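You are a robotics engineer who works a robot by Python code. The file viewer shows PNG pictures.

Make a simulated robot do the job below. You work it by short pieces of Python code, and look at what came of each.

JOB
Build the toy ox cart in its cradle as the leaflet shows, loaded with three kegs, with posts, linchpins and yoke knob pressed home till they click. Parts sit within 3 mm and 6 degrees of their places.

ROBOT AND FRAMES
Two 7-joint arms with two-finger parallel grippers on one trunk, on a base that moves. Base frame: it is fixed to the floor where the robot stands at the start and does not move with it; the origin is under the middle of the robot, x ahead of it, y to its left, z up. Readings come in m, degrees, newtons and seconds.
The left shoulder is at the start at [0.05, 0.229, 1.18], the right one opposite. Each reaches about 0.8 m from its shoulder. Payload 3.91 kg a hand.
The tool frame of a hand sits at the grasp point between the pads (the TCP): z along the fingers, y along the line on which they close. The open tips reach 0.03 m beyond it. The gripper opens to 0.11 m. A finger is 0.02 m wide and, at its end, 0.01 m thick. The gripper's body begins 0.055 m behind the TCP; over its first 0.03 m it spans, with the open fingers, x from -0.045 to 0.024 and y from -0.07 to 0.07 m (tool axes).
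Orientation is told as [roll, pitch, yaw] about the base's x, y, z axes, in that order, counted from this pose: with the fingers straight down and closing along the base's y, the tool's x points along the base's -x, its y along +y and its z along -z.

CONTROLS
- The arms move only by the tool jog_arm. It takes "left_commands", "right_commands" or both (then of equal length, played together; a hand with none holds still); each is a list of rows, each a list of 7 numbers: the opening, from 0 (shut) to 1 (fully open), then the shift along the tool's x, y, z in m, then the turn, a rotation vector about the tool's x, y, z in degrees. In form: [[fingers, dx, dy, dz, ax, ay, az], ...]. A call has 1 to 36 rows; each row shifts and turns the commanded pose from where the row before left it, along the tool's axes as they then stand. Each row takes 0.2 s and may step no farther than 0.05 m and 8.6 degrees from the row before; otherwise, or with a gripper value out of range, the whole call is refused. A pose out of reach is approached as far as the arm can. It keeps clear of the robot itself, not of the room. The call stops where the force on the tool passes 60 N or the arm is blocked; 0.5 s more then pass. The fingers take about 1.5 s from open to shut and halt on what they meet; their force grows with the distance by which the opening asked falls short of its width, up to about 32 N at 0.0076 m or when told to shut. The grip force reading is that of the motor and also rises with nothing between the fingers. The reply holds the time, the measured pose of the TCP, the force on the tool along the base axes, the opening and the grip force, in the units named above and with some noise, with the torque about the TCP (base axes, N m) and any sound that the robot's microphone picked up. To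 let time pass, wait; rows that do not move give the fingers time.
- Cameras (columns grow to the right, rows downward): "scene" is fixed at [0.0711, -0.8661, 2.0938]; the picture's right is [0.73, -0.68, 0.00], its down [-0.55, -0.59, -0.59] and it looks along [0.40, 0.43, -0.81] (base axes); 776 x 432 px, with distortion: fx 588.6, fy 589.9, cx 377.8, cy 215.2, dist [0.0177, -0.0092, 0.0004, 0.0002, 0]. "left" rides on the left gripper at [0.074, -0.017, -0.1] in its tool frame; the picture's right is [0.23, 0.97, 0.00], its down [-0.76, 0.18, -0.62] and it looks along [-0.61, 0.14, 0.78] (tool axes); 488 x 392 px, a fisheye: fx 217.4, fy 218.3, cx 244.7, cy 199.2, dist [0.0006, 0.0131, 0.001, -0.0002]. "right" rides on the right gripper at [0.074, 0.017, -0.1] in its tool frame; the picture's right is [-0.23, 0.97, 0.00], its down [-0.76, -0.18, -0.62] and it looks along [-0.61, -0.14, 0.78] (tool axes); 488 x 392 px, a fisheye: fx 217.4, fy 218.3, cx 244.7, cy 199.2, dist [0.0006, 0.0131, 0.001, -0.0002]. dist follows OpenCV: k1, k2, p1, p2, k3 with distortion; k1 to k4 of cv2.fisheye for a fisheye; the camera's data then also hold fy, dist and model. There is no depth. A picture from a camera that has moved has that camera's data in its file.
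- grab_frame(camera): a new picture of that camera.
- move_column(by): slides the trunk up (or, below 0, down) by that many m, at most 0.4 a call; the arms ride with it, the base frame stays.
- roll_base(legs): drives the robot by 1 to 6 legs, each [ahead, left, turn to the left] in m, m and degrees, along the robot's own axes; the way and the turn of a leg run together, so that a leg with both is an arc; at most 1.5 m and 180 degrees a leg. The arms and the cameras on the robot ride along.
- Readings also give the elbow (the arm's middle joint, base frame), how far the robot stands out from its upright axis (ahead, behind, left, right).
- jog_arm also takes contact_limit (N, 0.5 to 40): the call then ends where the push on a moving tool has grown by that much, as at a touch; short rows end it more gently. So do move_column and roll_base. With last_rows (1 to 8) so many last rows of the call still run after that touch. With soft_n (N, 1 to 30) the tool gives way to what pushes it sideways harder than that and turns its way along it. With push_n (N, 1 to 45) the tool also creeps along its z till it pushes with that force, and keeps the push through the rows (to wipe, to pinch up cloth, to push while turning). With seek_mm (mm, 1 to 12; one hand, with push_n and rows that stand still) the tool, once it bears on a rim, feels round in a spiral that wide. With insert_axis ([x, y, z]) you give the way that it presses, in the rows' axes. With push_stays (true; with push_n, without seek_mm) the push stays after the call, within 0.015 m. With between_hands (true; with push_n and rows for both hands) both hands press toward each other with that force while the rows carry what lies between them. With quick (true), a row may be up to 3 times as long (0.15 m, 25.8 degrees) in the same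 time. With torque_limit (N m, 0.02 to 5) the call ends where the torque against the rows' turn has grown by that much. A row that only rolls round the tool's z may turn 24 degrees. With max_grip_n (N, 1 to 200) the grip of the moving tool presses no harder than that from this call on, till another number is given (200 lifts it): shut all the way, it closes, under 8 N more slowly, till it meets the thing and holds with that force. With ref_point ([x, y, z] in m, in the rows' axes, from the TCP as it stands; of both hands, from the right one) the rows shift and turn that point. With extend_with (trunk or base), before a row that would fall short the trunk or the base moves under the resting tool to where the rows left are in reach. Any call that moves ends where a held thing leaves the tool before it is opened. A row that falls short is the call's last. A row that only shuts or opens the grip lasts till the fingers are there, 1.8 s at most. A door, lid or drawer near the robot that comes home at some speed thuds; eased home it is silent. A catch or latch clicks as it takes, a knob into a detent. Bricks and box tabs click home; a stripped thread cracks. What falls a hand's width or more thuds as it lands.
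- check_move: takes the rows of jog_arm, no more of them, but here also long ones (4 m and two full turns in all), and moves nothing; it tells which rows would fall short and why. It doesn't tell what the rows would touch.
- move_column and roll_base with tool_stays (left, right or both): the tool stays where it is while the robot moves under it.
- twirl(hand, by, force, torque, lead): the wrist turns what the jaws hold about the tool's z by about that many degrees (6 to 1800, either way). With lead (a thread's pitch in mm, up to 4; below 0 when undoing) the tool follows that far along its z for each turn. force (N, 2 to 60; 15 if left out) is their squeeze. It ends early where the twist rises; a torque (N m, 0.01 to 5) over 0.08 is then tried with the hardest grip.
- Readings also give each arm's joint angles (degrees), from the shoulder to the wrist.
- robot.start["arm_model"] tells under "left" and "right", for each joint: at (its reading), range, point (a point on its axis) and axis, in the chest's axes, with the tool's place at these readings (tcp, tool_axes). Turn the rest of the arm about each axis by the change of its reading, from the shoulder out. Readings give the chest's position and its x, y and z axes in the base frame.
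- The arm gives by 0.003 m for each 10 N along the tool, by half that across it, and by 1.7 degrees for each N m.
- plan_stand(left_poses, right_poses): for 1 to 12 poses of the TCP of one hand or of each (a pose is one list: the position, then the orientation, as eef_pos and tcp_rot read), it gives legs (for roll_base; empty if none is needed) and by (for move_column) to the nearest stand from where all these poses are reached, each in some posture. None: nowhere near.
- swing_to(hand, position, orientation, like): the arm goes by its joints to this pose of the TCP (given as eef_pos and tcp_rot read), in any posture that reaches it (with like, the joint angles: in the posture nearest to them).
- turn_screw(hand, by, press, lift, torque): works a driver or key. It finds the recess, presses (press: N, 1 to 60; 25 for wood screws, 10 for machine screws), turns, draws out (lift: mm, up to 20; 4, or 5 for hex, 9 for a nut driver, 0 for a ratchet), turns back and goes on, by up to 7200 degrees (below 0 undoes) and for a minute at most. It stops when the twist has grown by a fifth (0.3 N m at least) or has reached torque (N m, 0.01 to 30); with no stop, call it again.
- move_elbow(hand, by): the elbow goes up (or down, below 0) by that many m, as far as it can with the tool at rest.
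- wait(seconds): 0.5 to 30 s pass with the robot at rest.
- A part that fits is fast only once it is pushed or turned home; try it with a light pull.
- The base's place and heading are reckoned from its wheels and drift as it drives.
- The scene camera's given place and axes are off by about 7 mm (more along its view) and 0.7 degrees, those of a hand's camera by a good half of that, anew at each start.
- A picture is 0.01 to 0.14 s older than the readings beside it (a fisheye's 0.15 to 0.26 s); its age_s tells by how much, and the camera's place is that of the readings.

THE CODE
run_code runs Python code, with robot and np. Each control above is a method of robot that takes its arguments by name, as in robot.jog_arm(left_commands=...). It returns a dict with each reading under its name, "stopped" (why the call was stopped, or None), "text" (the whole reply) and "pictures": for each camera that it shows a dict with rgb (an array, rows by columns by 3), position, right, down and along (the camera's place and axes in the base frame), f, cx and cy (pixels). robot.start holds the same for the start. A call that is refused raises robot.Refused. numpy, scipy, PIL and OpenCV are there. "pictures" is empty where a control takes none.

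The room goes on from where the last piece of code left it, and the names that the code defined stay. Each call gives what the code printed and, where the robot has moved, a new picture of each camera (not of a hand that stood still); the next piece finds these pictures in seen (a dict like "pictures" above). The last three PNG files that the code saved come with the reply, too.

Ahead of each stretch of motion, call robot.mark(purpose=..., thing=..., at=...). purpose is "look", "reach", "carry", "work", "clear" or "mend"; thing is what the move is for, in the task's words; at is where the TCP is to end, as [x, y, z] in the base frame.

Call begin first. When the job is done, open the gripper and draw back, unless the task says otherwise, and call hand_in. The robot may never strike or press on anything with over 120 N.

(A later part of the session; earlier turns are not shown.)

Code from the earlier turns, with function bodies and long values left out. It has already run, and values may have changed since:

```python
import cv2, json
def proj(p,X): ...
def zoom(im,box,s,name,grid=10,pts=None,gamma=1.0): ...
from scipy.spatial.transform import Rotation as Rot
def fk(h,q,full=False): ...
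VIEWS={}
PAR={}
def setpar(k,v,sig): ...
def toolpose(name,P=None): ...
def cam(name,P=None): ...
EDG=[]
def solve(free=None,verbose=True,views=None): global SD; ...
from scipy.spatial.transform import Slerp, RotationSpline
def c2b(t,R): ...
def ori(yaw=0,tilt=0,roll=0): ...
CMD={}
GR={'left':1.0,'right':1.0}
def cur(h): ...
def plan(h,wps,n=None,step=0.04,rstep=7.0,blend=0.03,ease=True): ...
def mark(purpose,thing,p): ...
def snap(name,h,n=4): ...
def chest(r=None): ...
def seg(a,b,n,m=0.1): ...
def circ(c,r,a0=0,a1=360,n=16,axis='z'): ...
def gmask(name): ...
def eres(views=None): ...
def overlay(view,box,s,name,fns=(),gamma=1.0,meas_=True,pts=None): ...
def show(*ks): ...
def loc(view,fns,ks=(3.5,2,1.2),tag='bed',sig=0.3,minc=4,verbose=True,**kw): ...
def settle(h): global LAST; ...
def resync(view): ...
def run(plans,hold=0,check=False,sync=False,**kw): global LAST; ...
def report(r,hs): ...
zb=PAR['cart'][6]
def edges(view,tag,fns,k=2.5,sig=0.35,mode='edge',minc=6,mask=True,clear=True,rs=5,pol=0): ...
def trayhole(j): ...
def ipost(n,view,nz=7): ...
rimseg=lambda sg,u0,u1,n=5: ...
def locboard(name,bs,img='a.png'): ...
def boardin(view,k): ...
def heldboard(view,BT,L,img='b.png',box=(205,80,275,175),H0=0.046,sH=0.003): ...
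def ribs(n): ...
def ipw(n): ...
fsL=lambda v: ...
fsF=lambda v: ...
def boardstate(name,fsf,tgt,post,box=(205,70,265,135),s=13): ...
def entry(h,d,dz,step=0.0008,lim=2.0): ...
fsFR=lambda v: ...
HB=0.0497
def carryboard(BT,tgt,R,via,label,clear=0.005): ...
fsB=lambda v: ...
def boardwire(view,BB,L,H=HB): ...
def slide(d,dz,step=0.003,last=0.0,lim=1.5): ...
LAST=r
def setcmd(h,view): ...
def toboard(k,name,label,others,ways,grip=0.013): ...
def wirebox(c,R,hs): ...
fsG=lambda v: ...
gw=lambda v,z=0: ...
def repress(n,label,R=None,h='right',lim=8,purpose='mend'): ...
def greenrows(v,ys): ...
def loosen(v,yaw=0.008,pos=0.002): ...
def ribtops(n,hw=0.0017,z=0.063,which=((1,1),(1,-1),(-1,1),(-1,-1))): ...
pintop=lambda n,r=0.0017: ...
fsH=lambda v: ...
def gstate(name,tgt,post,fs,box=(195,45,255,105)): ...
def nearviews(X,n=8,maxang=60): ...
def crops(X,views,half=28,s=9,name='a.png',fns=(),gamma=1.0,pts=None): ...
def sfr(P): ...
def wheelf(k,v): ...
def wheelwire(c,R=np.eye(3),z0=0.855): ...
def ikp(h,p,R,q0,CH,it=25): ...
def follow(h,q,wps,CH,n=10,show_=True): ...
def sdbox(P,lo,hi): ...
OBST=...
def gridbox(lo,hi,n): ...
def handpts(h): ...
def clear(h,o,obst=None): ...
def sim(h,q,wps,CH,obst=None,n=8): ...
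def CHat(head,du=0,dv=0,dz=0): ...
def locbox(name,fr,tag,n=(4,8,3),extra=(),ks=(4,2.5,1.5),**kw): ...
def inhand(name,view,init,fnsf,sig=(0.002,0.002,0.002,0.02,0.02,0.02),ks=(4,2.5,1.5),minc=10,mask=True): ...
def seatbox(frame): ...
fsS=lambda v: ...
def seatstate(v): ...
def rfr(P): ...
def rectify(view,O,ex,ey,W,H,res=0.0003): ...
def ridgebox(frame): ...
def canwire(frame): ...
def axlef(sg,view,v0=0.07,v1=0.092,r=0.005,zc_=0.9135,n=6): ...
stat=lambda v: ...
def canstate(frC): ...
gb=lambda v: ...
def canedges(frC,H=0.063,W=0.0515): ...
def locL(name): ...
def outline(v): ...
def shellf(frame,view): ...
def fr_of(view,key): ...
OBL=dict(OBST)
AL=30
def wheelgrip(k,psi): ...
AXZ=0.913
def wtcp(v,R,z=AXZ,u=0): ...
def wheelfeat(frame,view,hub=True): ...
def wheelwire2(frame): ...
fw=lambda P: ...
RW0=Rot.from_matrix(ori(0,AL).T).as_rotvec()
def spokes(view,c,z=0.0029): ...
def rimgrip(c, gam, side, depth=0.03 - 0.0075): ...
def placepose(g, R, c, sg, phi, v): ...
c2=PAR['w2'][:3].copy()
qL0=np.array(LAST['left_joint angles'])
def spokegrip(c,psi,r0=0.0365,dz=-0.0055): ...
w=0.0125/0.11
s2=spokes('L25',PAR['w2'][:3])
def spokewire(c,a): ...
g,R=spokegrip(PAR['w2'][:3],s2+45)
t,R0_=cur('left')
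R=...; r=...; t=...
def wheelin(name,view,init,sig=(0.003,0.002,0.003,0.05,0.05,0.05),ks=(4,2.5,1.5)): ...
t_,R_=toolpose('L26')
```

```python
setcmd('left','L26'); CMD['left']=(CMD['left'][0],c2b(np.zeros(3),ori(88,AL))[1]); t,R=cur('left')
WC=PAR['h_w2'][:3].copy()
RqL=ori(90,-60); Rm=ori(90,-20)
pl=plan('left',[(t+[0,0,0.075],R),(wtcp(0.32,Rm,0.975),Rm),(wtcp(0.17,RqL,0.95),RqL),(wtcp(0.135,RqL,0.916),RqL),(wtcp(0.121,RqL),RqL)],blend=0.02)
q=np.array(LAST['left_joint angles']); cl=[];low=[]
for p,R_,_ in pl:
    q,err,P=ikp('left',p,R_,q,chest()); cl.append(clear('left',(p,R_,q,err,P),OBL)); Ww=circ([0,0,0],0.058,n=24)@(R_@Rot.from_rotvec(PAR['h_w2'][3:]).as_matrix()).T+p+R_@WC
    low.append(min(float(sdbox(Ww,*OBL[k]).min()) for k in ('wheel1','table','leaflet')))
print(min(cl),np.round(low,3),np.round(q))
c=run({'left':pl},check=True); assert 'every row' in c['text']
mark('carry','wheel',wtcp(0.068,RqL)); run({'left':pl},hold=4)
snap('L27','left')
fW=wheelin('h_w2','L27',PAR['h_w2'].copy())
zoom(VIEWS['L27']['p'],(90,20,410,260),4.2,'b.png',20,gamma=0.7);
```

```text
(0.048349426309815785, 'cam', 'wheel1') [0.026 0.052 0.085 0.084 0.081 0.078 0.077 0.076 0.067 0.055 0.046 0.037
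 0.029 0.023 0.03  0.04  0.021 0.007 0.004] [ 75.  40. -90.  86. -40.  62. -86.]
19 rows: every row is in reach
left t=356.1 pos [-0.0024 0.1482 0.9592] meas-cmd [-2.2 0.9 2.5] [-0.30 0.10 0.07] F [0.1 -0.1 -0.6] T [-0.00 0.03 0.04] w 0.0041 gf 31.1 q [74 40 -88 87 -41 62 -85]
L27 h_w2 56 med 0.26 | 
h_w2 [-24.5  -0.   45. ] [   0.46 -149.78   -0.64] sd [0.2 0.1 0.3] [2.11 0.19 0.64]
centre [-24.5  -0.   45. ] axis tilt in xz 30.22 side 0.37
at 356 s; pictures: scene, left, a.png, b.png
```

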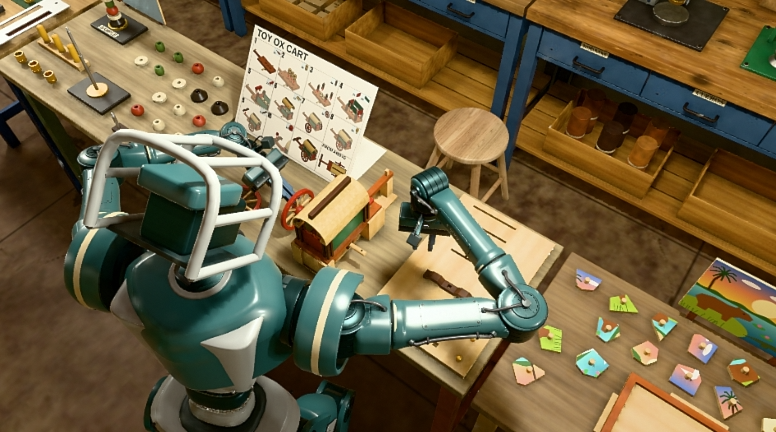

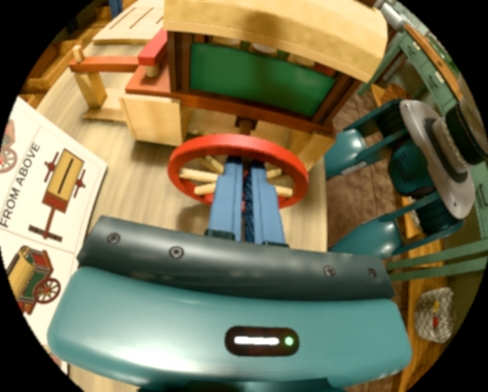

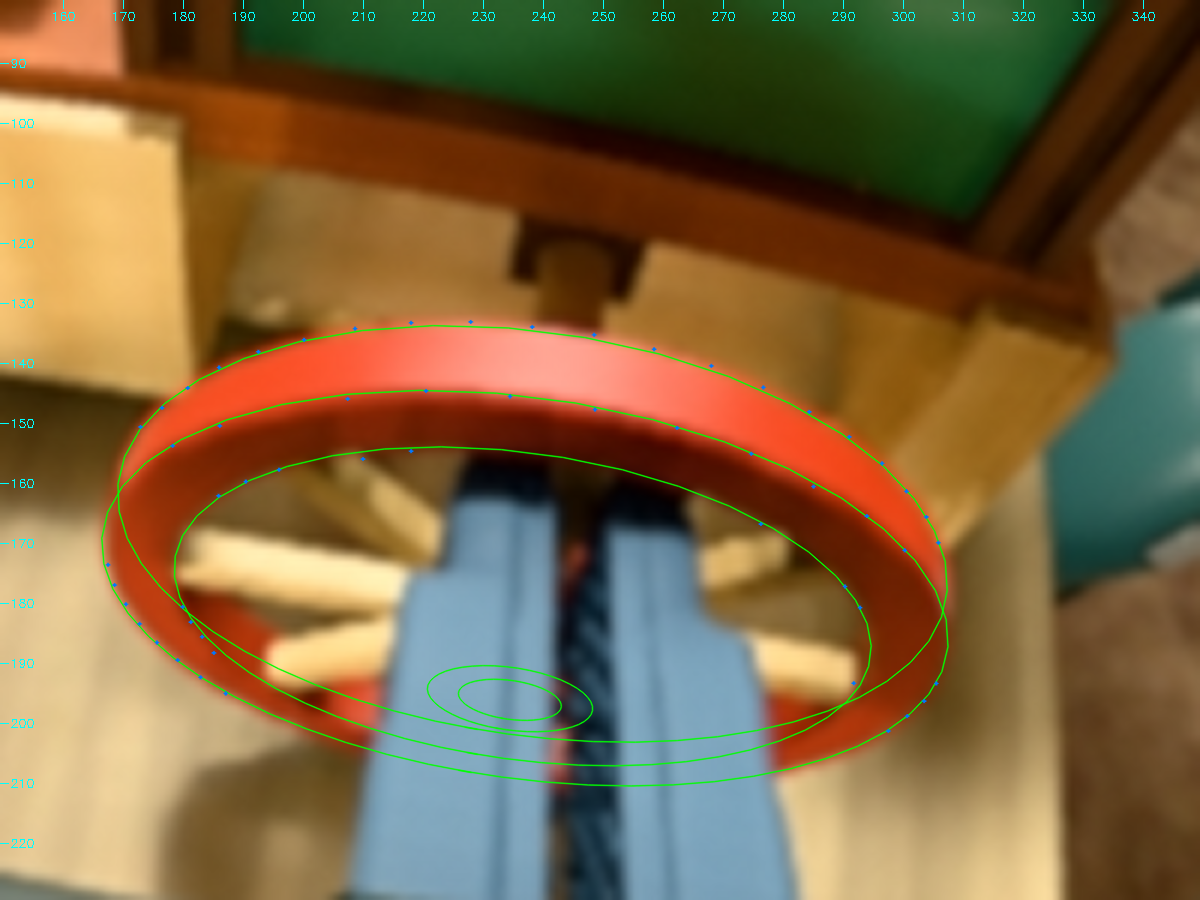

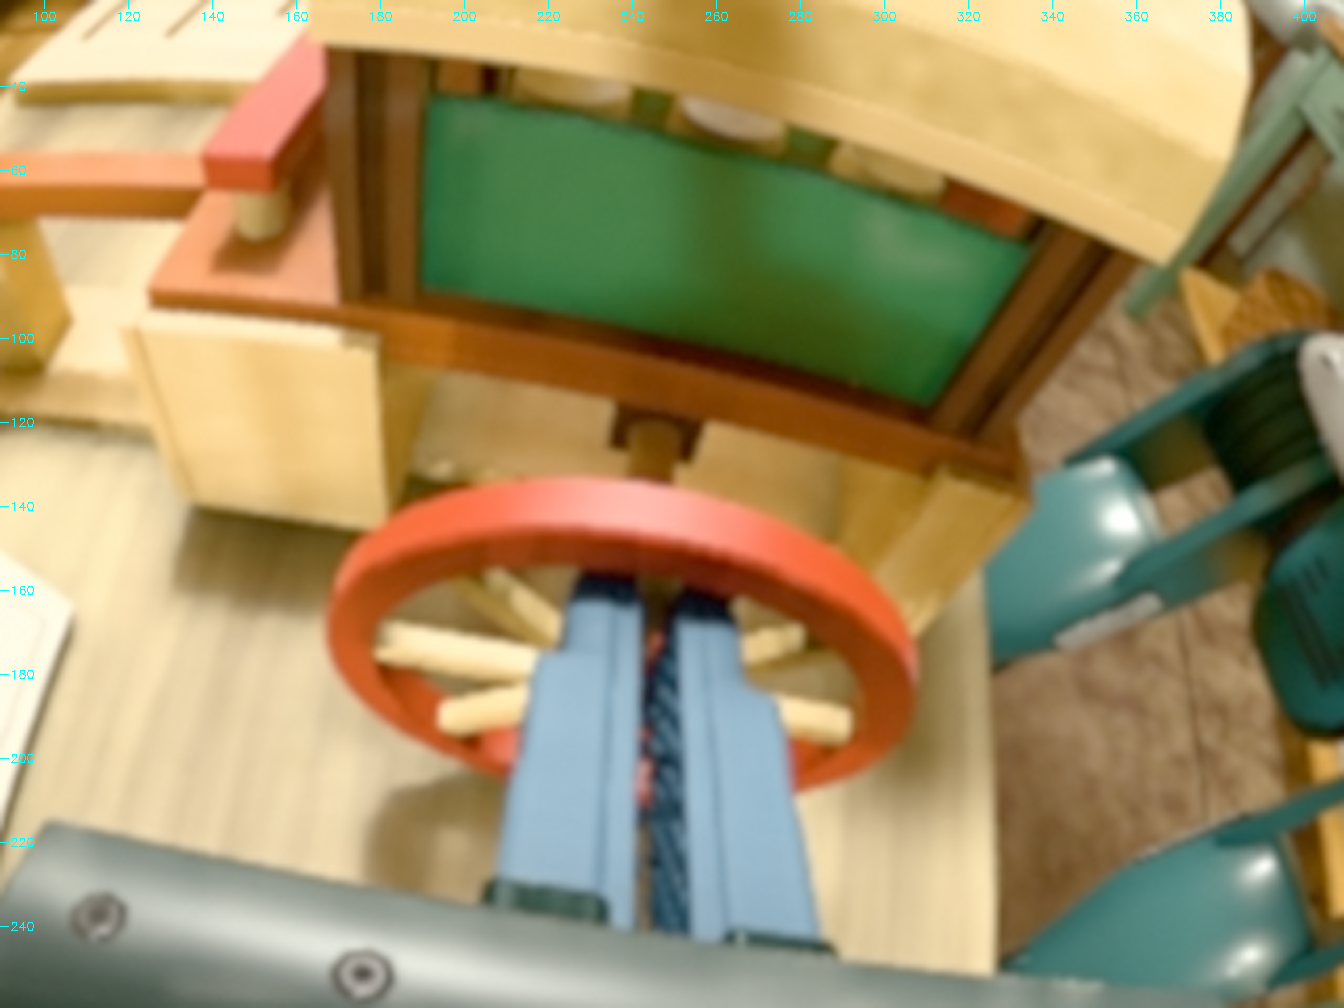

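```python
def sidef(sg,view,ax=(0.058,0.072)):
    S=lambda a,b,n:(lambda P:seg(np.array(a)*[1,sg,1]+[0,0,zb],np.array(b)*[1,sg,1]+[0,0,zb],n,0))
    out=[S([-0.05,0.0434,0],[0.05,0.0434,0],14),S([-0.05,0.0387,HB],[0.05,0.0387,HB],14),
         S([0.0588,0.0499,0.005],[0.0588,0.0499,0.045],7),S([-0.0588,0.0499,0.005],[-0.0588,0.0499,0.045],7),
         S([0.0588,0.0434,0.005],[0.0588,0.0434,0.045],7),S([-0.0588,0.0434,0.005],[-0.0588,0.0434,0.045],7),
         S([0.0768,0.0499,0.005],[0.0768,0.0499,0.04],7),S([-0.0768,0.0499,0.02],[-0.0768,0.0499,0.055],7)]
    return out[:2]+out[4:]+axlef(sg,view,ax[0],ax[1],r=0.0055,zc_=0.913,n=4)
loosen('L27',yaw=0.003,pos=0.003)
EDG[:]=[x for x in EDG if x[0]!='L27']
loc('L27',sidef(1,'L27'),ks=(4,2.5,1.5))
def wheelstate(view,key,sg):
    t,R=toolpose(view); x=PAR[key]; c=t+R@x[:3]; n=R@Rot.from_rotvec(x[3:]).as_matrix()[:,2]; m=c-n*0.0126
    print('bore mouth mm u %.1f v %.1f z-err %.1f | axis tilt u %.2f z %.2f deg'%(m[0]*1000,m[1]*1000,(m[2]-AXZ)*1000,np.degrees(n[0]),np.degrees(n[2])))
    return m-[0,0,AXZ]
m=wheelstate('L27','h_w2',1)
overlay('L27',(155,30,375,150),6,'a.png',sidef(1,'L27'),gamma=0.6);
```

```text
L27 bed 54 med 0.32 | 
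view corr [ 1.9 -0.8 -1.4] [0.05 0.   0.08] tool [0.0006 0.1463 0.9584]
bore mouth mm u 0.7 v 106.7 z-err 1.9 | axis tilt u -0.50 z -0.44 deg
at 356 s; pictures: a.png
```

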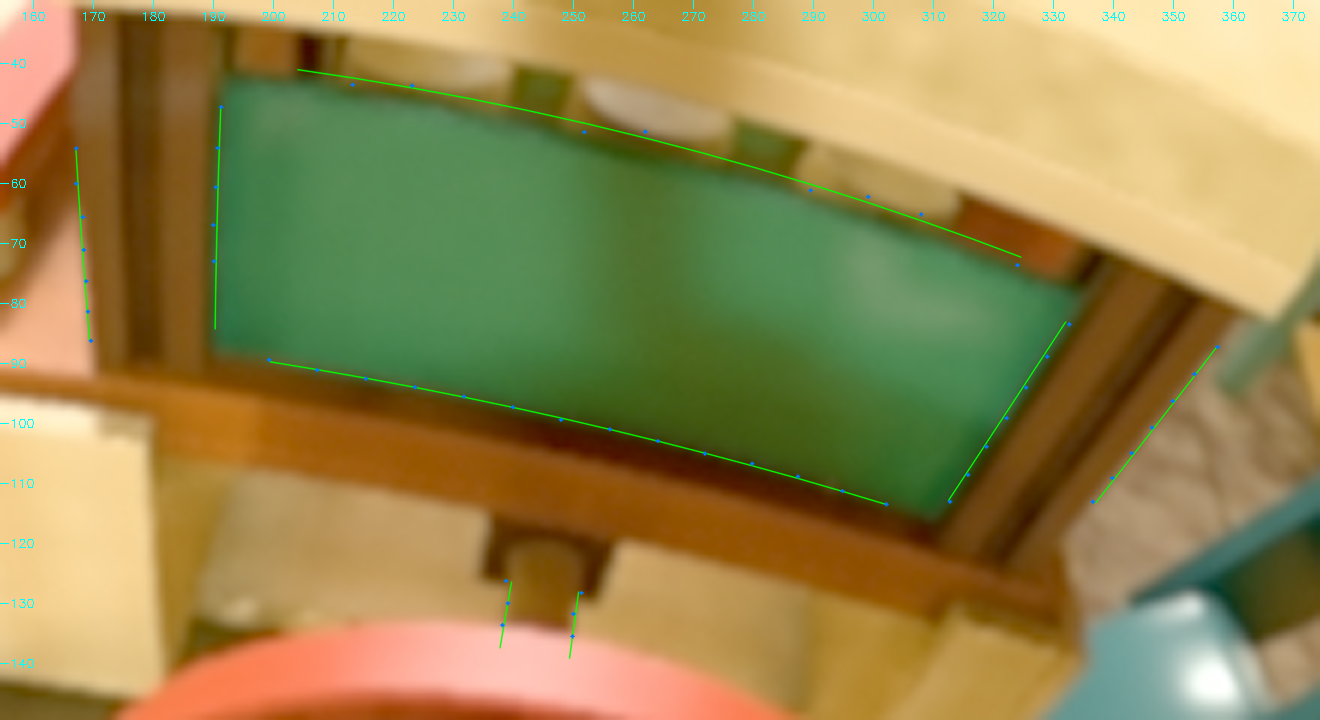

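```python
resync('L27'); t,R=cur('left'); p=t+[-0.0005,0,-0.0019]
run({'left':[(p-[0,d,0],R,0.0) for d in (0.002,0.005,0.0075)]},hold=3)
def wstate(name,h,key,sg):
    snap(name,h); loosen(name,yaw=0.003,pos=0.003); loc(name,sidef(sg,name),ks=(4,2.5,1.5)); resync(name)
    overlay(name,(140,10,390,220),5,'a.png',sidef(sg,name)+wheelwire2(fr_of(name,key)),gamma=0.6); return wheelstate(name,key,sg)
m=wstate('L28','left','h_w2',1)
```

```text
left t=357.4 pos [-0.0013 0.1392 0.9572] meas-cmd [-1.4 0.4 0.7] [-0.30 0.10 0.07] F [0.1 0.2 -0.3] T [0.02 0.02 0.02] w 0.0041 gf 31.1 q [73 40 -88 87 -41 61 -85]
L28 bed 52 med 0.36 | 
view corr [ 0.7  1.1 -0.4] [0.16 0.05 0.09] tool [0.0008 0.139  0.9564]
bore mouth mm u 1.0 v 99.6 z-err -0.1 | axis tilt u -0.52 z -0.37 deg
at 357 s; pictures: scene, left, a.png
```

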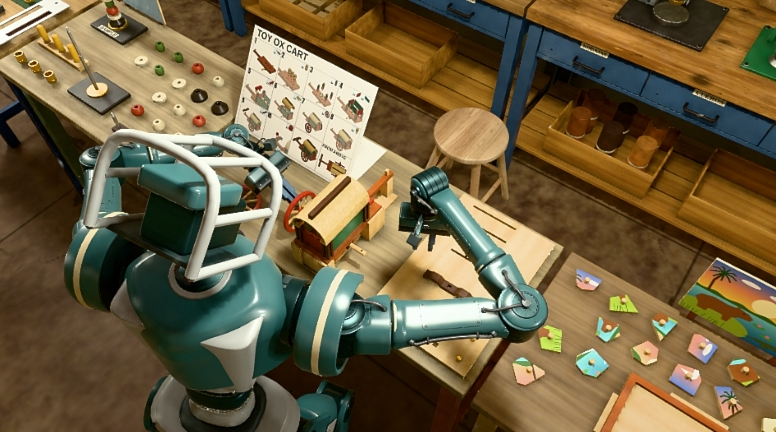

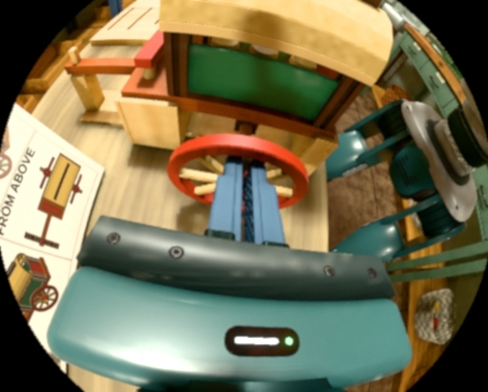

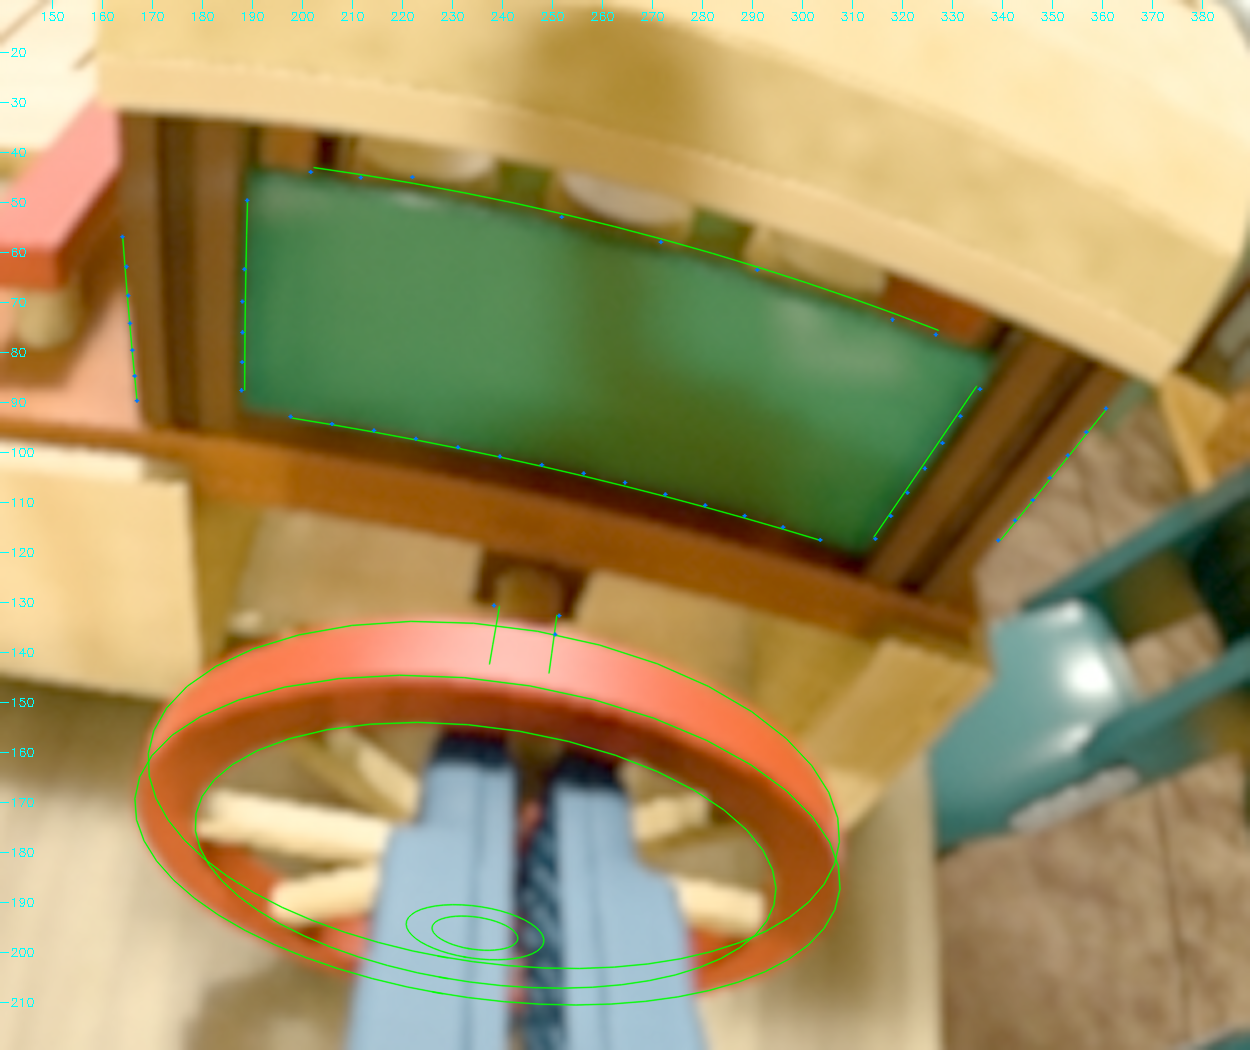

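```python
t,R=cur('left'); p=t+[-0.0009,0,0]
ds=np.cumsum([0.0005]+[0.001]*7+[0.0025]*13+[0.001]*8)
r=run({'left':[(p-[0,d,0],R,0.0) for d in ds]},hold=1,contact_limit=2.5)
if r['stopped']: settle('left')
m=wstate('L29','left','h_w2',1)
```

```text
left t=363.6 pos [-0.0013 0.0922 0.9552] meas-cmd [-1.2 1.2 -1.2] [-0.30 0.10 0.07] F [-0.0 0.6 0.3] T [-0.01 0.03 -0.01] w 0.0041 gf 31.0 q [74 36 -90 90 -43 55 -80]
   ["stopped in row 28 (left hand): the force on the tool changed by as much as was asked; the commanded pose now lies on the row's line, as far along as the tool got"]
left t=364.1 pos [-0.0011 0.0926 0.9552] meas-cmd [0.2 0.5 0.0] [-0.40 0.25 0.01] F [-1.4 -0.6 -0.2] T [-0.01 0.05 0.01] w 0.0041 gf 30.8 q [74 36 -90 90 -43 55 -80]
L29 bed 40 med 0.24 | 
view corr [ 0.  -1.4 -1. ] [0.08 0.05 0.04] tool [-0.0003  0.0899  0.9554]
bore mouth mm u -0.4 v 50.3 z-err -1.0 | axis tilt u -0.41 z -0.51 deg
at 364 s; pictures: scene, left, a.png
```

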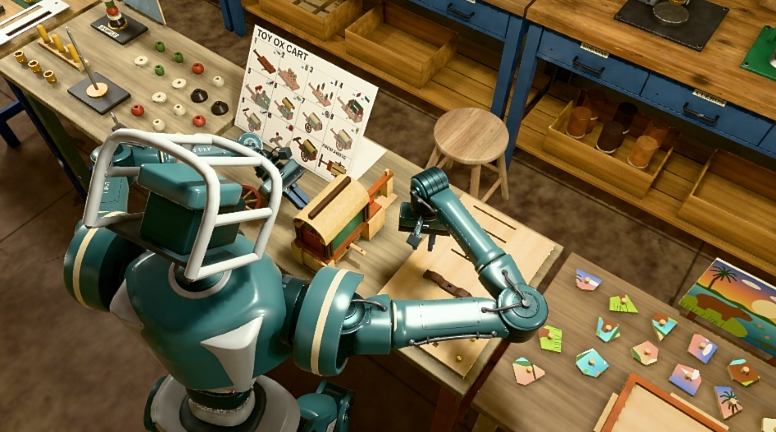

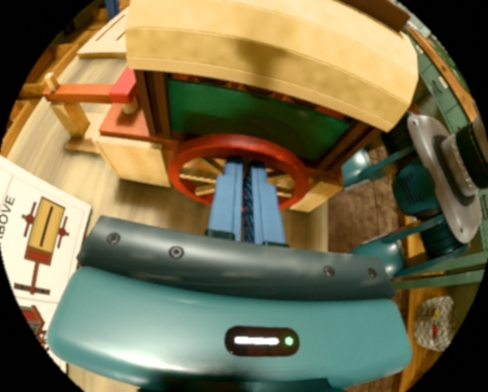

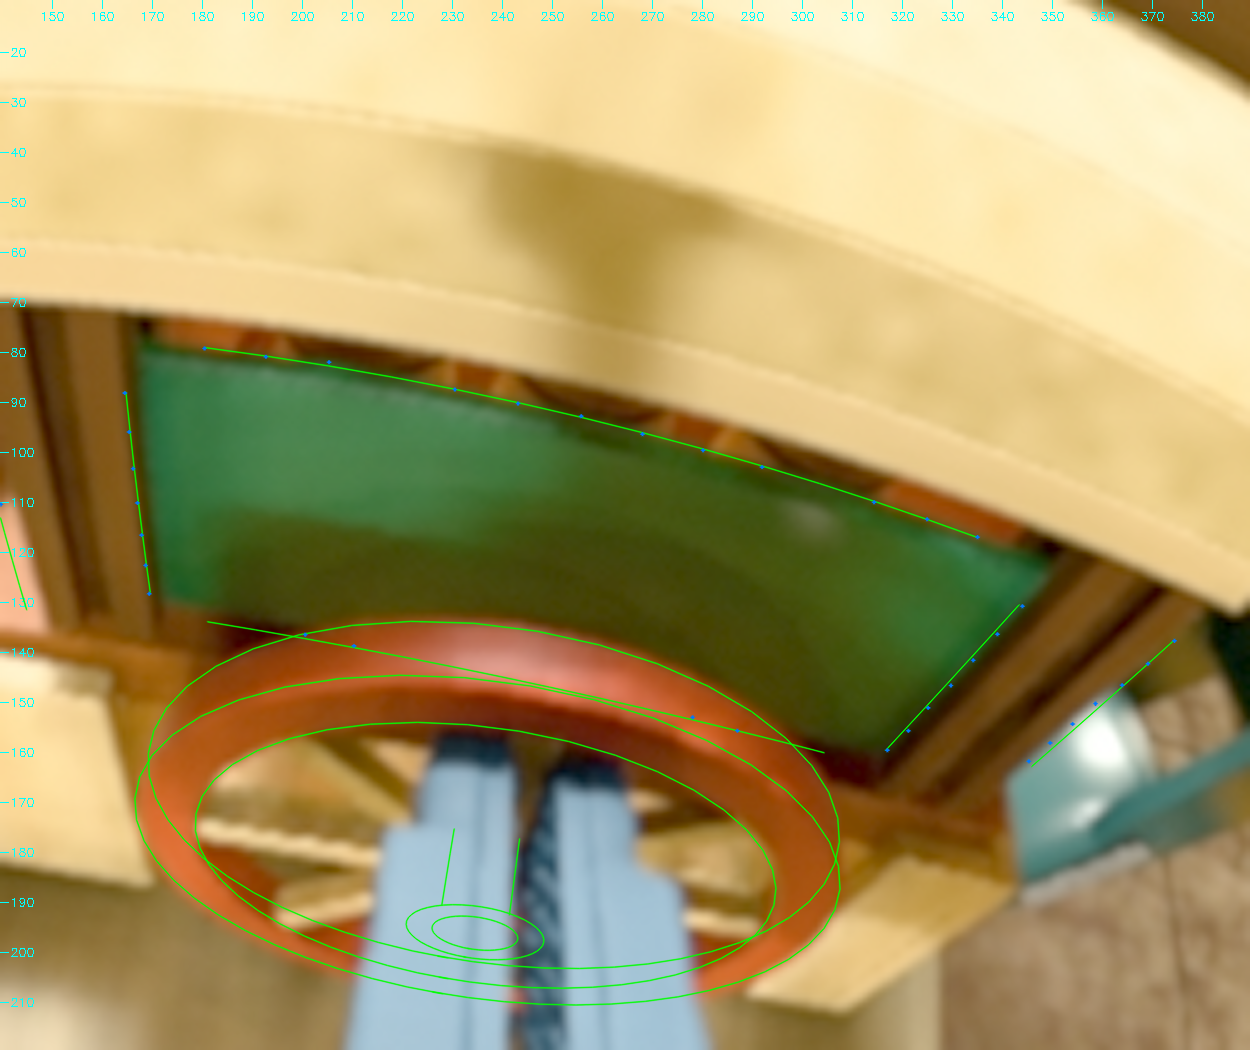

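```python
OBR=dict(OBST); OBR['lwheel']=([-0.058,0.05,0.85],[0.058,0.096,0.972]); OBR['yoke']=([0.054,-0.37,0.86],[0.078,-0.225,0.895])
c1=np.r_[PAR['wh1'],0.864]; qR0=np.array(LAST['right_joint angles'])
RqR=ori(-90,-60)
for dz in (0,0.06,0.10):
  for psi in (46.5,):
    g,R=spokegrip(c1,psi); print('dz',dz,'psi',psi,np.round(g,3))
    CH1=(chest()[0]+[0,0,dz],chest()[1])
    q1=sim('right',qR0,[((0.06,-0.215,1.01+dz),ori(30)),((-0.03,-0.12,1.13),ori(30,5)),((-0.11,0.05,1.13),ori(40,20)),(g+[-0.03,-0.03,0.11],R),(g,R,'wheel'),(g+[-0.02,-0.02,0.11],R),((-0.13,0.08,1.14),ori(10,15)),((-0.1,-0.08,1.16),ori(-45,-10)),(wtcp(-0.17,ori(-85,-45),1.03),ori(-85,-45)),(wtcp(-0.125,RqR),RqR),(wtcp(-0.066,RqR),RqR,'place')],CH1,OBR)
```

```text
dz 0 psi 46.5 [-0.08   0.256  0.889]
           [ 0.06  -0.215  1.01 ] [  81   72  -75  122  -89   97 -140] err 0.000 clr 0.086 body/cartlow elb [-0.06 -0.49  1.16] J2max 71
           [-0.03 -0.12  1.13] [  98   52  -66  129  -71  108 -108] err 0.000 clr 0.085 body/cartlow elb [ 0.   -0.41  1.21] J2max 70
           [-0.11  0.05  1.13] [104  16 -73 125 -87  99 -90] err 0.000 clr 0.114 body/ridge elb [ 0.03 -0.22  1.26] J2max 47
           [-0.11   0.226  0.999] [  93   -9  -94   98 -118   81  -95] err 0.000 clr 0.061 body/canopy elb [-0.01 -0.09  1.19] J2max 12
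wheel      [-0.08   0.256  0.889] [  82  -12 -105   84 -127   69  -98] err 0.000 clr -0.007 fore/ridge elb [-0.02 -0.08  1.13] J2max -8
           [-0.1    0.236  0.999] [  93   -9  -94   95 -118   80  -98] err 0.000 clr 0.001 fore/ridge elb [-0.01 -0.09  1.19] J2max -9
           [-0.13  0.08  1.14] [103   3 -72 112 -84 110 -60] err 0.000 clr 0.074 body/cartlow elb [ 0.01 -0.15  1.25] J2max 2
           [-0.1  -0.08  1.16] [ 96  41 -57 129 -58 105 -18] err 0.000 clr 0.140 body/ridge elb [ 0.03 -0.35  1.21] J2max 40
           [ 0.001 -0.184  1.079] [ 63  97 -57 131 -52  59 -47] err 0.000 clr 0.148 body/ridge elb [-0.17 -0.55  1.2 ] J2max 96
           [ 0.    -0.151  0.957] [ 50  92 -79 128 -40  27 -81] err 0.000 clr 0.050 body/yoke elb [-0.15 -0.55  1.17] J2max 97
place      [ 0.    -0.092  0.957] [ 54  81 -80 129 -64  22 -54] err 0.000 clr 0.051 body/yoke elb [-0.11 -0.52  1.14] J2max 90
dz 0.06 psi 46.5 [-0.08   0.256  0.889]
           [ 0.06  -0.215  1.07 ] [  81   72  -75  122  -89   97 -140] err 0.000 clr 0.125 body/canopy elb [-0.06 -0.49  1.22] J2max 71
           [-0.03 -0.12  1.13] [  90   54  -71  134  -81  102 -109] err 0.000 clr 0.118 body/canopy elb [-0.   -0.42  1.24] J2max 70
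           [-0.11  0.05  1.13] [ 95  16 -78 129 -98  98 -88] err 0.000 clr 0.114 body/ridge elb [ 0.04 -0.22  1.27] J2max 49
           [-0.11   0.226  0.999] [  83   -9  -98   97 -127   80  -95] err 0.000 clr 0.061 body/canopy elb [-0.01 -0.09  1.2 ] J2max 12
wheel      [-0.08   0.256  0.889] [  73  -13 -108   78 -135   66  -99] err 0.000 clr 0.000 fore/ridge elb [-0.04 -0.08  1.14] J2max -9
           [-0.1    0.236  0.999] [  84   -9  -98   94 -127   78  -97] err 0.000 clr 0.008 fore/ridge elb [-0.01 -0.09  1.2 ] J2max -9
           [-0.13  0.08  1.14] [ 91   2 -74 117 -95 112 -58] err 0.000 clr 0.074 body/cartlow elb [ 0.02 -0.14  1.25] J2max 2
           [-0.1  -0.08  1.16] [ 80  40 -53 135 -70 107 -17] err 0.000 clr 0.140 body/ridge elb [ 0.03 -0.35  1.21] J2max 39
           [ 0.001 -0.184  1.079] [ 39  98 -48 131 -54  48 -56] err 0.000 clr 0.148 body/ridge elb [-0.17 -0.55  1.27] J2max 98
           [ 0.    -0.151  0.957] [ 27  85 -64 122 -36  24 -93] err 0.000 clr 0.050 body/yoke elb [-0.13 -0.54  1.2 ] J2max 97
place      [ 0.    -0.092  0.957] [ 38  76 -72 123 -63  19 -65] err 0.000 clr 0.051 body/yoke elb [-0.11 -0.51  1.17] J2max 84
dz 0.1 psi 46.5 [-0.08   0.256  0.889]
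           [ 0.06  -0.215  1.11 ] [  81   72  -75  122  -89   97 -140] err 0.000 clr 0.152 body/canopy elb [-0.06 -0.49  1.26] J2max 71
           [-0.03 -0.12  1.13] [  85   55  -74  136  -89   98 -109] err 0.000 clr 0.128 body/ridge elb [-0.   -0.42  1.26] J2max 70
           [-0.11  0.05  1.13] [  88   16  -82  130 -106   98  -87] err 0.000 clr 0.114 body/ridge elb [ 0.04 -0.22  1.27] J2max 50
           [-0.11   0.226  0.999] [  77   -9 -100   95 -134   79  -96] err 0.000 clr 0.061 body/canopy elb [-0.02 -0.09  1.21] J2max 12
wheel      [-0.08   0.256  0.889] [  66  -14 -109   72 -140   63 -101] err 0.000 clr 0.006 fore/ridge elb [-0.05 -0.08  1.15] J2max -9
           [-0.1    0.236  0.999] [  77   -9 -100   91 -133   77  -98] err 0.000 clr 0.013 fore/ridge elb [-0.02 -0.09  1.21] J2max -9
           [-0.13  0.08  1.14] [  83    2  -76  118 -103  114  -58] err 0.000 clr 0.074 body/cartlow elb [ 0.02 -0.14  1.24] J2max 1
           [-0.1  -0.08  1.16] [ 70  40 -52 138 -79 108 -18] err 0.000 clr 0.140 body/ridge elb [ 0.02 -0.35  1.2 ] J2max 39
           [ 0.001 -0.184  1.079] [ 26  97 -43 130 -57  42 -60] err 0.000 clr 0.148 body/ridge elb [-0.16 -0.55  1.3 ] J2max 96
           [ 0.    -0.151  0.957] [ 12  79 -53 116 -39  25 -96] err 0.000 clr 0.050 body/yoke elb [-0.14 -0.53  1.21] J2max 95
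place      [ 0.    -0.092  0.957] [ 26  71 -65 117 -62  20 -71] err 0.000 clr 0.051 body/yoke elb [-0.11 -0.51  1.18] J2max 78
at 364 s; pictures: none, as the robot has not moved
```

```python
def elbowsim(h,q,by,CH):
    q=np.array(q,float); cp,cR=CH; p0,R0_,P,A=fk(h,q,True); z0=P[3][2]; pw=cp+cR@p0; Rw=cR@R0_
    for i in range(400):
        pc,Rc,P,A=fk(h,q,True); J=np.r_[np.cross(A,pc-P).T,A.T]; n=np.linalg.svd(J)[2][-1]
        dz=(np.cross(A[:3],P[3]-P[:3]).T@n[:3])[2]; rem=z0+by-P[3][2]
        if abs(rem)<0.001: break
        q=q+np.degrees(n*np.sign(dz*rem)*0.01); q,err,_=ikp(h,pw,Rw,q,CH)
    return q
CH=chest(); g,R=spokegrip(c1,46.5)
for by in (0.05,0.08):
    print('elbow',by)
    q1=sim('right',qR0,[((-0.03,-0.12,1.12),ori(30,5)),((-0.11,0.05,1.12),ori(40,20)),(g+[-0.03,-0.03,0.11],R)],CH,OBR)
    q1=elbowsim('right',q1,by,CH)
    q1=sim('right',q1,[(g,R,'wheel'),(g+[-0.02,-0.02,0.11],R),((-0.13,0.08,1.14),ori(10,15)),((-0.08,-0.06,1.16),ori(-45,-10)),(wtcp(-0.15,ori(-85,-45),1.03),ori(-85,-45)),(wtcp(-0.122,RqR),RqR),(wtcp(-0.066,RqR),RqR,'place')],CH,OBR)
```

```text
elbow 0.05
           [-0.03 -0.12  1.12] [  96   52  -67  130  -73  107 -108] err 0.000 clr 0.085 body/cartlow elb [ 0.   -0.41  1.21] J2max 70
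           [-0.11  0.05  1.12] [102  16 -74 126 -89  99 -90] err 0.000 clr 0.104 body/ridge elb [ 0.03 -0.22  1.25] J2max 47
           [-0.11   0.226  0.999] [  92   -9  -94   98 -118   82  -95] err 0.000 clr 0.057 body/canopy elb [-0.01 -0.09  1.19] J2max 12
wheel      [-0.08   0.256  0.889] [  90  -15 -113   84 -120   62  -93] err 0.000 clr 0.016 fore/ridge elb [-0.03 -0.06  1.17] J2max -10
           [-0.1    0.236  0.999] [ 102  -10 -102   95 -110   71  -94] err 0.000 clr 0.024 fore/ridge elb [-0.02 -0.09  1.24] J2max -10
           [-0.13  0.08  1.14] [115   6 -81 112 -76  98 -62] err 0.000 clr 0.074 body/cartlow elb [-0.   -0.17  1.31] J2max 5
           [-0.08 -0.06  1.16] [112  43 -77 123 -56  94 -28] err 0.000 clr 0.139 body/ridge elb [ 0.01 -0.37  1.27] J2max 43
           [ 0.001 -0.164  1.079] [ 90  92 -82 132 -57  60 -41] err 0.000 clr 0.141 body/ridge elb [-0.15 -0.55  1.18] J2max 91
           [ 0.    -0.148  0.957] [  75   91 -103  128  -42   27  -79] err 0.000 clr 0.051 body/yoke elb [-0.15 -0.55  1.17] J2max 94
place      [ 0.    -0.092  0.957] [  78   81 -105  129  -58   19  -59] err 0.000 clr 0.052 body/yoke elb [-0.1  -0.52  1.16] J2max 89
elbow 0.08
           [-0.03 -0.12  1.12] [  96   52  -67  130  -73  107 -108] err 0.000 clr 0.085 body/cartlow elb [ 0.   -0.41  1.21] J2max 70
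           [-0.11  0.05  1.12] [102  16 -74 126 -89  99 -90] err 0.000 clr 0.104 body/ridge elb [ 0.03 -0.22  1.25] J2max 47
           [-0.11   0.226  0.999] [  92   -9  -94   98 -118   82  -95] err 0.000 clr 0.057 body/canopy elb [-0.01 -0.09  1.19] J2max 12
wheel      [-0.08   0.256  0.889] [  95  -17 -118   84 -116   57  -90] err 0.000 clr 0.032 fore/ridge elb [-0.04 -0.06  1.19] J2max -12
           [-0.1    0.236  0.999] [ 108  -12 -106   95 -105   65  -91] err 0.000 clr 0.040 fore/ridge elb [-0.03 -0.08  1.26] J2max -11
           [-0.13  0.08  1.14] [123   7 -88 112 -71  90 -64] err 0.000 clr 0.074 body/cartlow elb [-0.02 -0.18  1.35] J2max 6
           [-0.08 -0.06  1.16] [122  44 -89 123 -52  88 -32] err 0.000 clr 0.139 body/ridge elb [-0.01 -0.38  1.3 ] J2max 43
           [ 0.001 -0.164  1.079] [106  92 -97 132 -57  60 -40] err 0.000 clr 0.141 body/ridge elb [-0.15 -0.55  1.18] J2max 91
           [ 0.    -0.148  0.957] [  90   91 -118  128  -42   27  -79] err 0.000 clr 0.051 body/yoke elb [-0.15 -0.55  1.17] J2max 94
place      [ 0.    -0.092  0.957] [  92   80 -120  129  -52   16  -64] err 0.000 clr 0.052 body/yoke elb [-0.09 -0.52  1.17] J2max 89
at 364 s; pictures: none, as the robot has not moved
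```

```python
resync('L28'); setcmd('left','L29'); CMD['left']=(CMD['left'][0],c2b(np.zeros(3),RqL)[1]); tL,_=cur('left')
plL=plan('left',[(tL+[0,0.022,0.004],RqL,0.0125),(tL+[-0.01,0.10,0.07],ori(90,-45),0.0125),((-0.12,0.45,1.10),ori(80,0),0.0125)],blend=0.02)
resync('R85'); g,R=spokegrip(c1,46.5); tR,_=cur('right')
plR=plan('right',[((-0.02,-0.14,1.12),ori(30,5),0.02),((-0.12,0.03,1.12),ori(40,20),0.015),(g+[-0.03,-0.03,0.10],R,0.0125),(g+[-0.003,-0.003,0.02],R,0.0125)],blend=0.03)
plR=[(tR,cur('right')[1],GR['right'])]*2+plR
def segdist(a,b):
    return min(np.linalg.norm(x-y) for x in a for y in b)
for by in (0.06,0.08):
    qr=elbowsim('right',qR0,by,CH); ql=np.array(LAST['left_joint angles']); print('start',np.round(qr)); out=[]
    for i in range(max(len(plR),len(plL))):
        a=plR[min(i,len(plR)-1)]; b=plL[min(i,len(plL)-1)]
        qr,er,Pr=ikp('right',a[0],a[1],qr,CH); ql,el,Pl=ikp('left',b[0],b[1],ql,CH)
        d=segdist(np.r_[seg(Pr[3],Pr[5],5,0),seg(Pr[5],a[0],4,0),[a[0]+a[1]@[0.074,0.017,-0.1]]],np.r_[seg(Pl[3],Pl[5],5,0),seg(Pl[5],b[0],4,0),[b[0]+b[1]@[0.074,-0.017,-0.1]]])
        out.append((round(d,2),round(clear('right',(a[0],a[1],qr,er,Pr),OBR)[0],3),round(er+el,3)))
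    print(out); print(np.round(qr),np.round(ql))
    q1=sim('right',qr,[(g,R,'wheel'),(g+[-0.02,-0.02,0.11],R),((-0.13,0.08,1.14),ori(10,15)),((-0.08,-0.06,1.16),ori(-45,-10)),(wtcp(-0.15,ori(-85,-45),1.03),ori(-85,-45)),(wtcp(-0.122,RqR),RqR),(wtcp(-0.066,RqR),RqR,'place')],CH,OBR)
```

```text
start [ 117.   71. -116.  122.  -83.   85. -141.]
[(np.float64(0.33), 0.086, np.float64(0.0)), (np.float64(0.35), 0.086, np.float64(0.0)), (np.float64(0.37), 0.085, np.float64(0.0)), (np.float64(0.39), 0.089, np.float64(0.0)), (np.float64(0.4), 0.095, np.float64(0.0)), (np.float64(0.41), 0.109, np.float64(0.0)), (np.float64(0.41), 0.119, np.float64(0.0)), (np.float64(0.4), 0.118, np.float64(0.0)), (np.float64(0.4), 0.114, np.float64(0.0)), (np.float64(0.39), 0.115, np.float64(0.0)), (np.float64(0.37), 0.114, np.float64(0.0)), (np.float64(0.35), 0.109, np.float64(0.0)), (np.float64(0.33), 0.09, np.float64(0.0)), (np.float64(0.31), 0.066, np.float64(0.0)), (np.float64(0.29), 0.055, np.float64(0.0)), (np.float64(0.27), 0.049, np.float64(0.0)), (np.float64(0.25), 0.053, np.float64(0.0)), (np.float64(0.23), 0.072, np.float64(0.0)), (np.float64(0.23), 0.068, np.float64(0.0)), (np.float64(0.23), 0.066, np.float64(0.0)), (np.float64(0.23), 0.064, np.float64(0.0)), (np.float64(0.23), 0.061, np.float64(0.0))]
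[ 104.  -20. -122.   86. -108.   51.  -87.] [112.  68. -98.  97. -80. 102. -92.]
wheel      [-0.08   0.256  0.889] [ 101  -21 -124   84 -110   50  -86] err 0.000 clr 0.048 fore/canopy elb [-0.05 -0.04  1.22] J2max -19
           [-0.1    0.236  0.999] [ 115  -14 -112   95 -100   58  -90] err 0.000 clr 0.056 fore/canopy elb [-0.05 -0.08  1.3 ] J2max -14
           [-0.13  0.08  1.14] [131   6 -95 112 -65  82 -67] err 0.000 clr 0.074 body/cartlow elb [-0.05 -0.19  1.38] J2max 6
           [-0.08 -0.06  1.16] [ 133   43 -101  123  -48   82  -38] err 0.000 clr 0.139 body/ridge elb [-0.03 -0.38  1.34] J2max 43
           [ 0.001 -0.164  1.079] [ 122   92 -113  132  -58   61  -40] err 0.000 clr 0.141 body/ridge elb [-0.15 -0.55  1.17] J2max 92
           [ 0.    -0.148  0.957] [ 107   91 -135  128  -43   27  -78] err 0.000 clr 0.051 body/yoke elb [-0.15 -0.55  1.17] J2max 94
place      [ 0.    -0.092  0.957] [ 106   77 -136  129  -41   14  -74] err 0.000 clr 0.052 body/yoke elb [-0.09 -0.51  1.19] J2max 89
start [ 126.   69. -128.  122.  -81.   81. -141.]
[(np.float64(0.33), 0.086, np.float64(0.0)), (np.float64(0.35), 0.086, np.float64(0.0)), (np.float64(0.37), 0.085, np.float64(0.0)), (np.float64(0.39), 0.089, np.float64(0.0)), (np.float64(0.4), 0.095, np.float64(0.0)), (np.float64(0.41), 0.109, np.float64(0.0)), (np.float64(0.41), 0.119, np.float64(0.0)), (np.float64(0.4), 0.118, np.float64(0.0)), (np.float64(0.4), 0.114, np.float64(0.0)), (np.float64(0.39), 0.115, np.float64(0.0)), (np.float64(0.37), 0.114, np.float64(0.0)), (np.float64(0.35), 0.109, np.float64(0.0)), (np.float64(0.33), 0.09, np.float64(0.0)), (np.float64(0.31), 0.066, np.float64(0.0)), (np.float64(0.29), 0.055, np.float64(0.0)), (np.float64(0.27), 0.049, np.float64(0.0)), (np.float64(0.25), 0.053, np.float64(0.0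)), (np.float64(0.23), 0.072, np.float64(0.0)), (np.float64(0.23), 0.068, np.float64(0.0)), (np.float64(0.23), 0.066, np.float64(0.0)), (np.float64(0.23), 0.064, np.float64(0.0)), (np.float64(0.23), 0.066, np.float64(0.0))]
[ 108.  -22. -125.   86. -105.   47.  -85.] [112.  68. -98.  97. -80. 102. -92.]
wheel      [-0.08   0.256  0.889] [ 103  -22 -125   84 -108   48  -86] err 0.000 clr 0.052 fore/canopy elb [-0.06 -0.04  1.23] J2max -21
           [-0.1    0.236  0.999] [ 117  -15 -113   95  -98   56  -89] err 0.000 clr 0.060 fore/canopy elb [-0.05 -0.07  1.3 ] J2max -15
           [-0.13  0.08  1.14] [134   6 -96 112 -63  80 -68] err 0.000 clr 0.074 body/cartlow elb [-0.05 -0.19  1.39] J2max 6
           [-0.08 -0.06  1.16] [ 136   43 -104  123  -46   80  -39] err 0.000 clr 0.139 body/ridge elb [-0.04 -0.38  1.35] J2max 42
           [ 0.001 -0.164  1.079] [ 126   92 -117  132  -58   61  -40] err 0.000 clr 0.141 body/ridge elb [-0.15 -0.55  1.17] J2max 92
           [ 0.    -0.148  0.957] [ 112   92 -140  128  -44   27  -77] err 0.000 clr 0.051 body/yoke elb [-0.15 -0.55  1.16] J2max 95
place      [ 0.    -0.092  0.957] [ 109   77 -139  129  -37   13  -77] err 0.000 clr 0.052 body/yoke elb [-0.08 -0.51  1.19] J2max 89
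at 364 s; pictures: none, as the robot has not moved
```

```python
mark('reach','wheel',g)
LAST=robot.move_elbow(hand='right',by=0.047); report(LAST,['right'])
mark('clear','wheel',plL[-1][0])
tL,RL_=cur('left'); run({'left':[(tL,RL_,0.0125/0.11)]},max_grip_n=200)
qr=np.array(LAST['right_joint angles']); cl=[]
for a in plR: qr,er,Pr=ikp('right',a[0],a[1],qr,chest()); cl.append(clear('right',(a[0],a[1],qr,er,Pr),OBR)[0])
print(np.round(qr),np.round(min(cl),3)); assert min(cl)>0.035
c=run({'right':plR,'left':plL},check=True); assert 'every row' in c['text']
mark('reach','wheel',g); run({'right':plR,'left':plL},hold=4)
snap('R86','right'); snap('L30','left')
setpar('w1',np.r_[c1,0,0,0],[0.004,0.004,0.003,0.01,0.01,1e-5])
fw1=lambda P:(P['w1'][:3],Rot.from_rotvec(P['w1'][3:]).as_matrix())
for kk in (6,4,2,1.3):
    edges('R86','w',wheelfeat(fw1,'R86',hub=False),k=kk,sig=0.4,minc=8); solve(free=['w1'],views=['R86'],verbose=False)
show('w1'); eres(['R86']); s1=spokes('R86',PAR['w1'][:3]); print(s1)
overlay('R86',(150,70,340,220),6,'a.png',wheelwire2(fw1)+sum([spokewire(PAR['w1'][:3],s1+45*k) for k in range(8)],[]),meas_=False)
g,R=spokegrip(PAR['w1'][:3],(s1+20)%45-20+45); print('to go',(g-toolpose('R86')[0])*1000)
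```

```text
right t=365.2 pos [0.0589 -0.2155 1.0096] meas-cmd [-0.6 0.2 1.2] [-0.14 0.04 -0.05] F [0.9 -0.1 -0.2] T [-0.02 0.04 0.02] w 0.0224 gf 0.0 q [106 72 -104 122 -85 89 -140]
left t=365.9 pos [-0.0005 0.0923 0.9550] meas-cmd [-0.2 1.1 -1.4] [-0.30 0.20 0.00] F [-0.8 0.2 -0.2] T [0.01 0.01 0.00] w 0.0124 gf 0.2 q [74 36 -91 90 -42 55 -80]
[  97.  -16. -115.   86. -114.   59.  -90.] 0.042
22 rows: every row is in reach
right t=371.5 pos [-0.0825 0.2533 0.9111] meas-cmd [0.4 0.1 1.8] [0.13 -0.01 -0.00] F [0.3 0.3 -0.3] T [-0.00 -0.03 0.01] w 0.0129 gf 0.0 q [96 -16 -115 86 -115 59 -90]
left t=371.5 pos [-0.1202 0.4515 1.0984] meas-cmd [-0.2 1.5 -1.6] [-0.30 0.05 0.05] F [-0.1 0.1 -0.1] T [0.01 -0.00 0.03] w 0.013 gf 0.0 q [110 68 -96 97 -81 102 -92]
w1 [-0.051   0.2876  0.8637  0.0012 -0.0005 -0.    ] sd [0.2 0.2 0.2 2.4 3.1 0. ]
R86 w 65 med 0.24 | 
1.5
to go [  1.9596   2.7571 -21.3947]
at 372 s; pictures: scene, right, left, a.png
```

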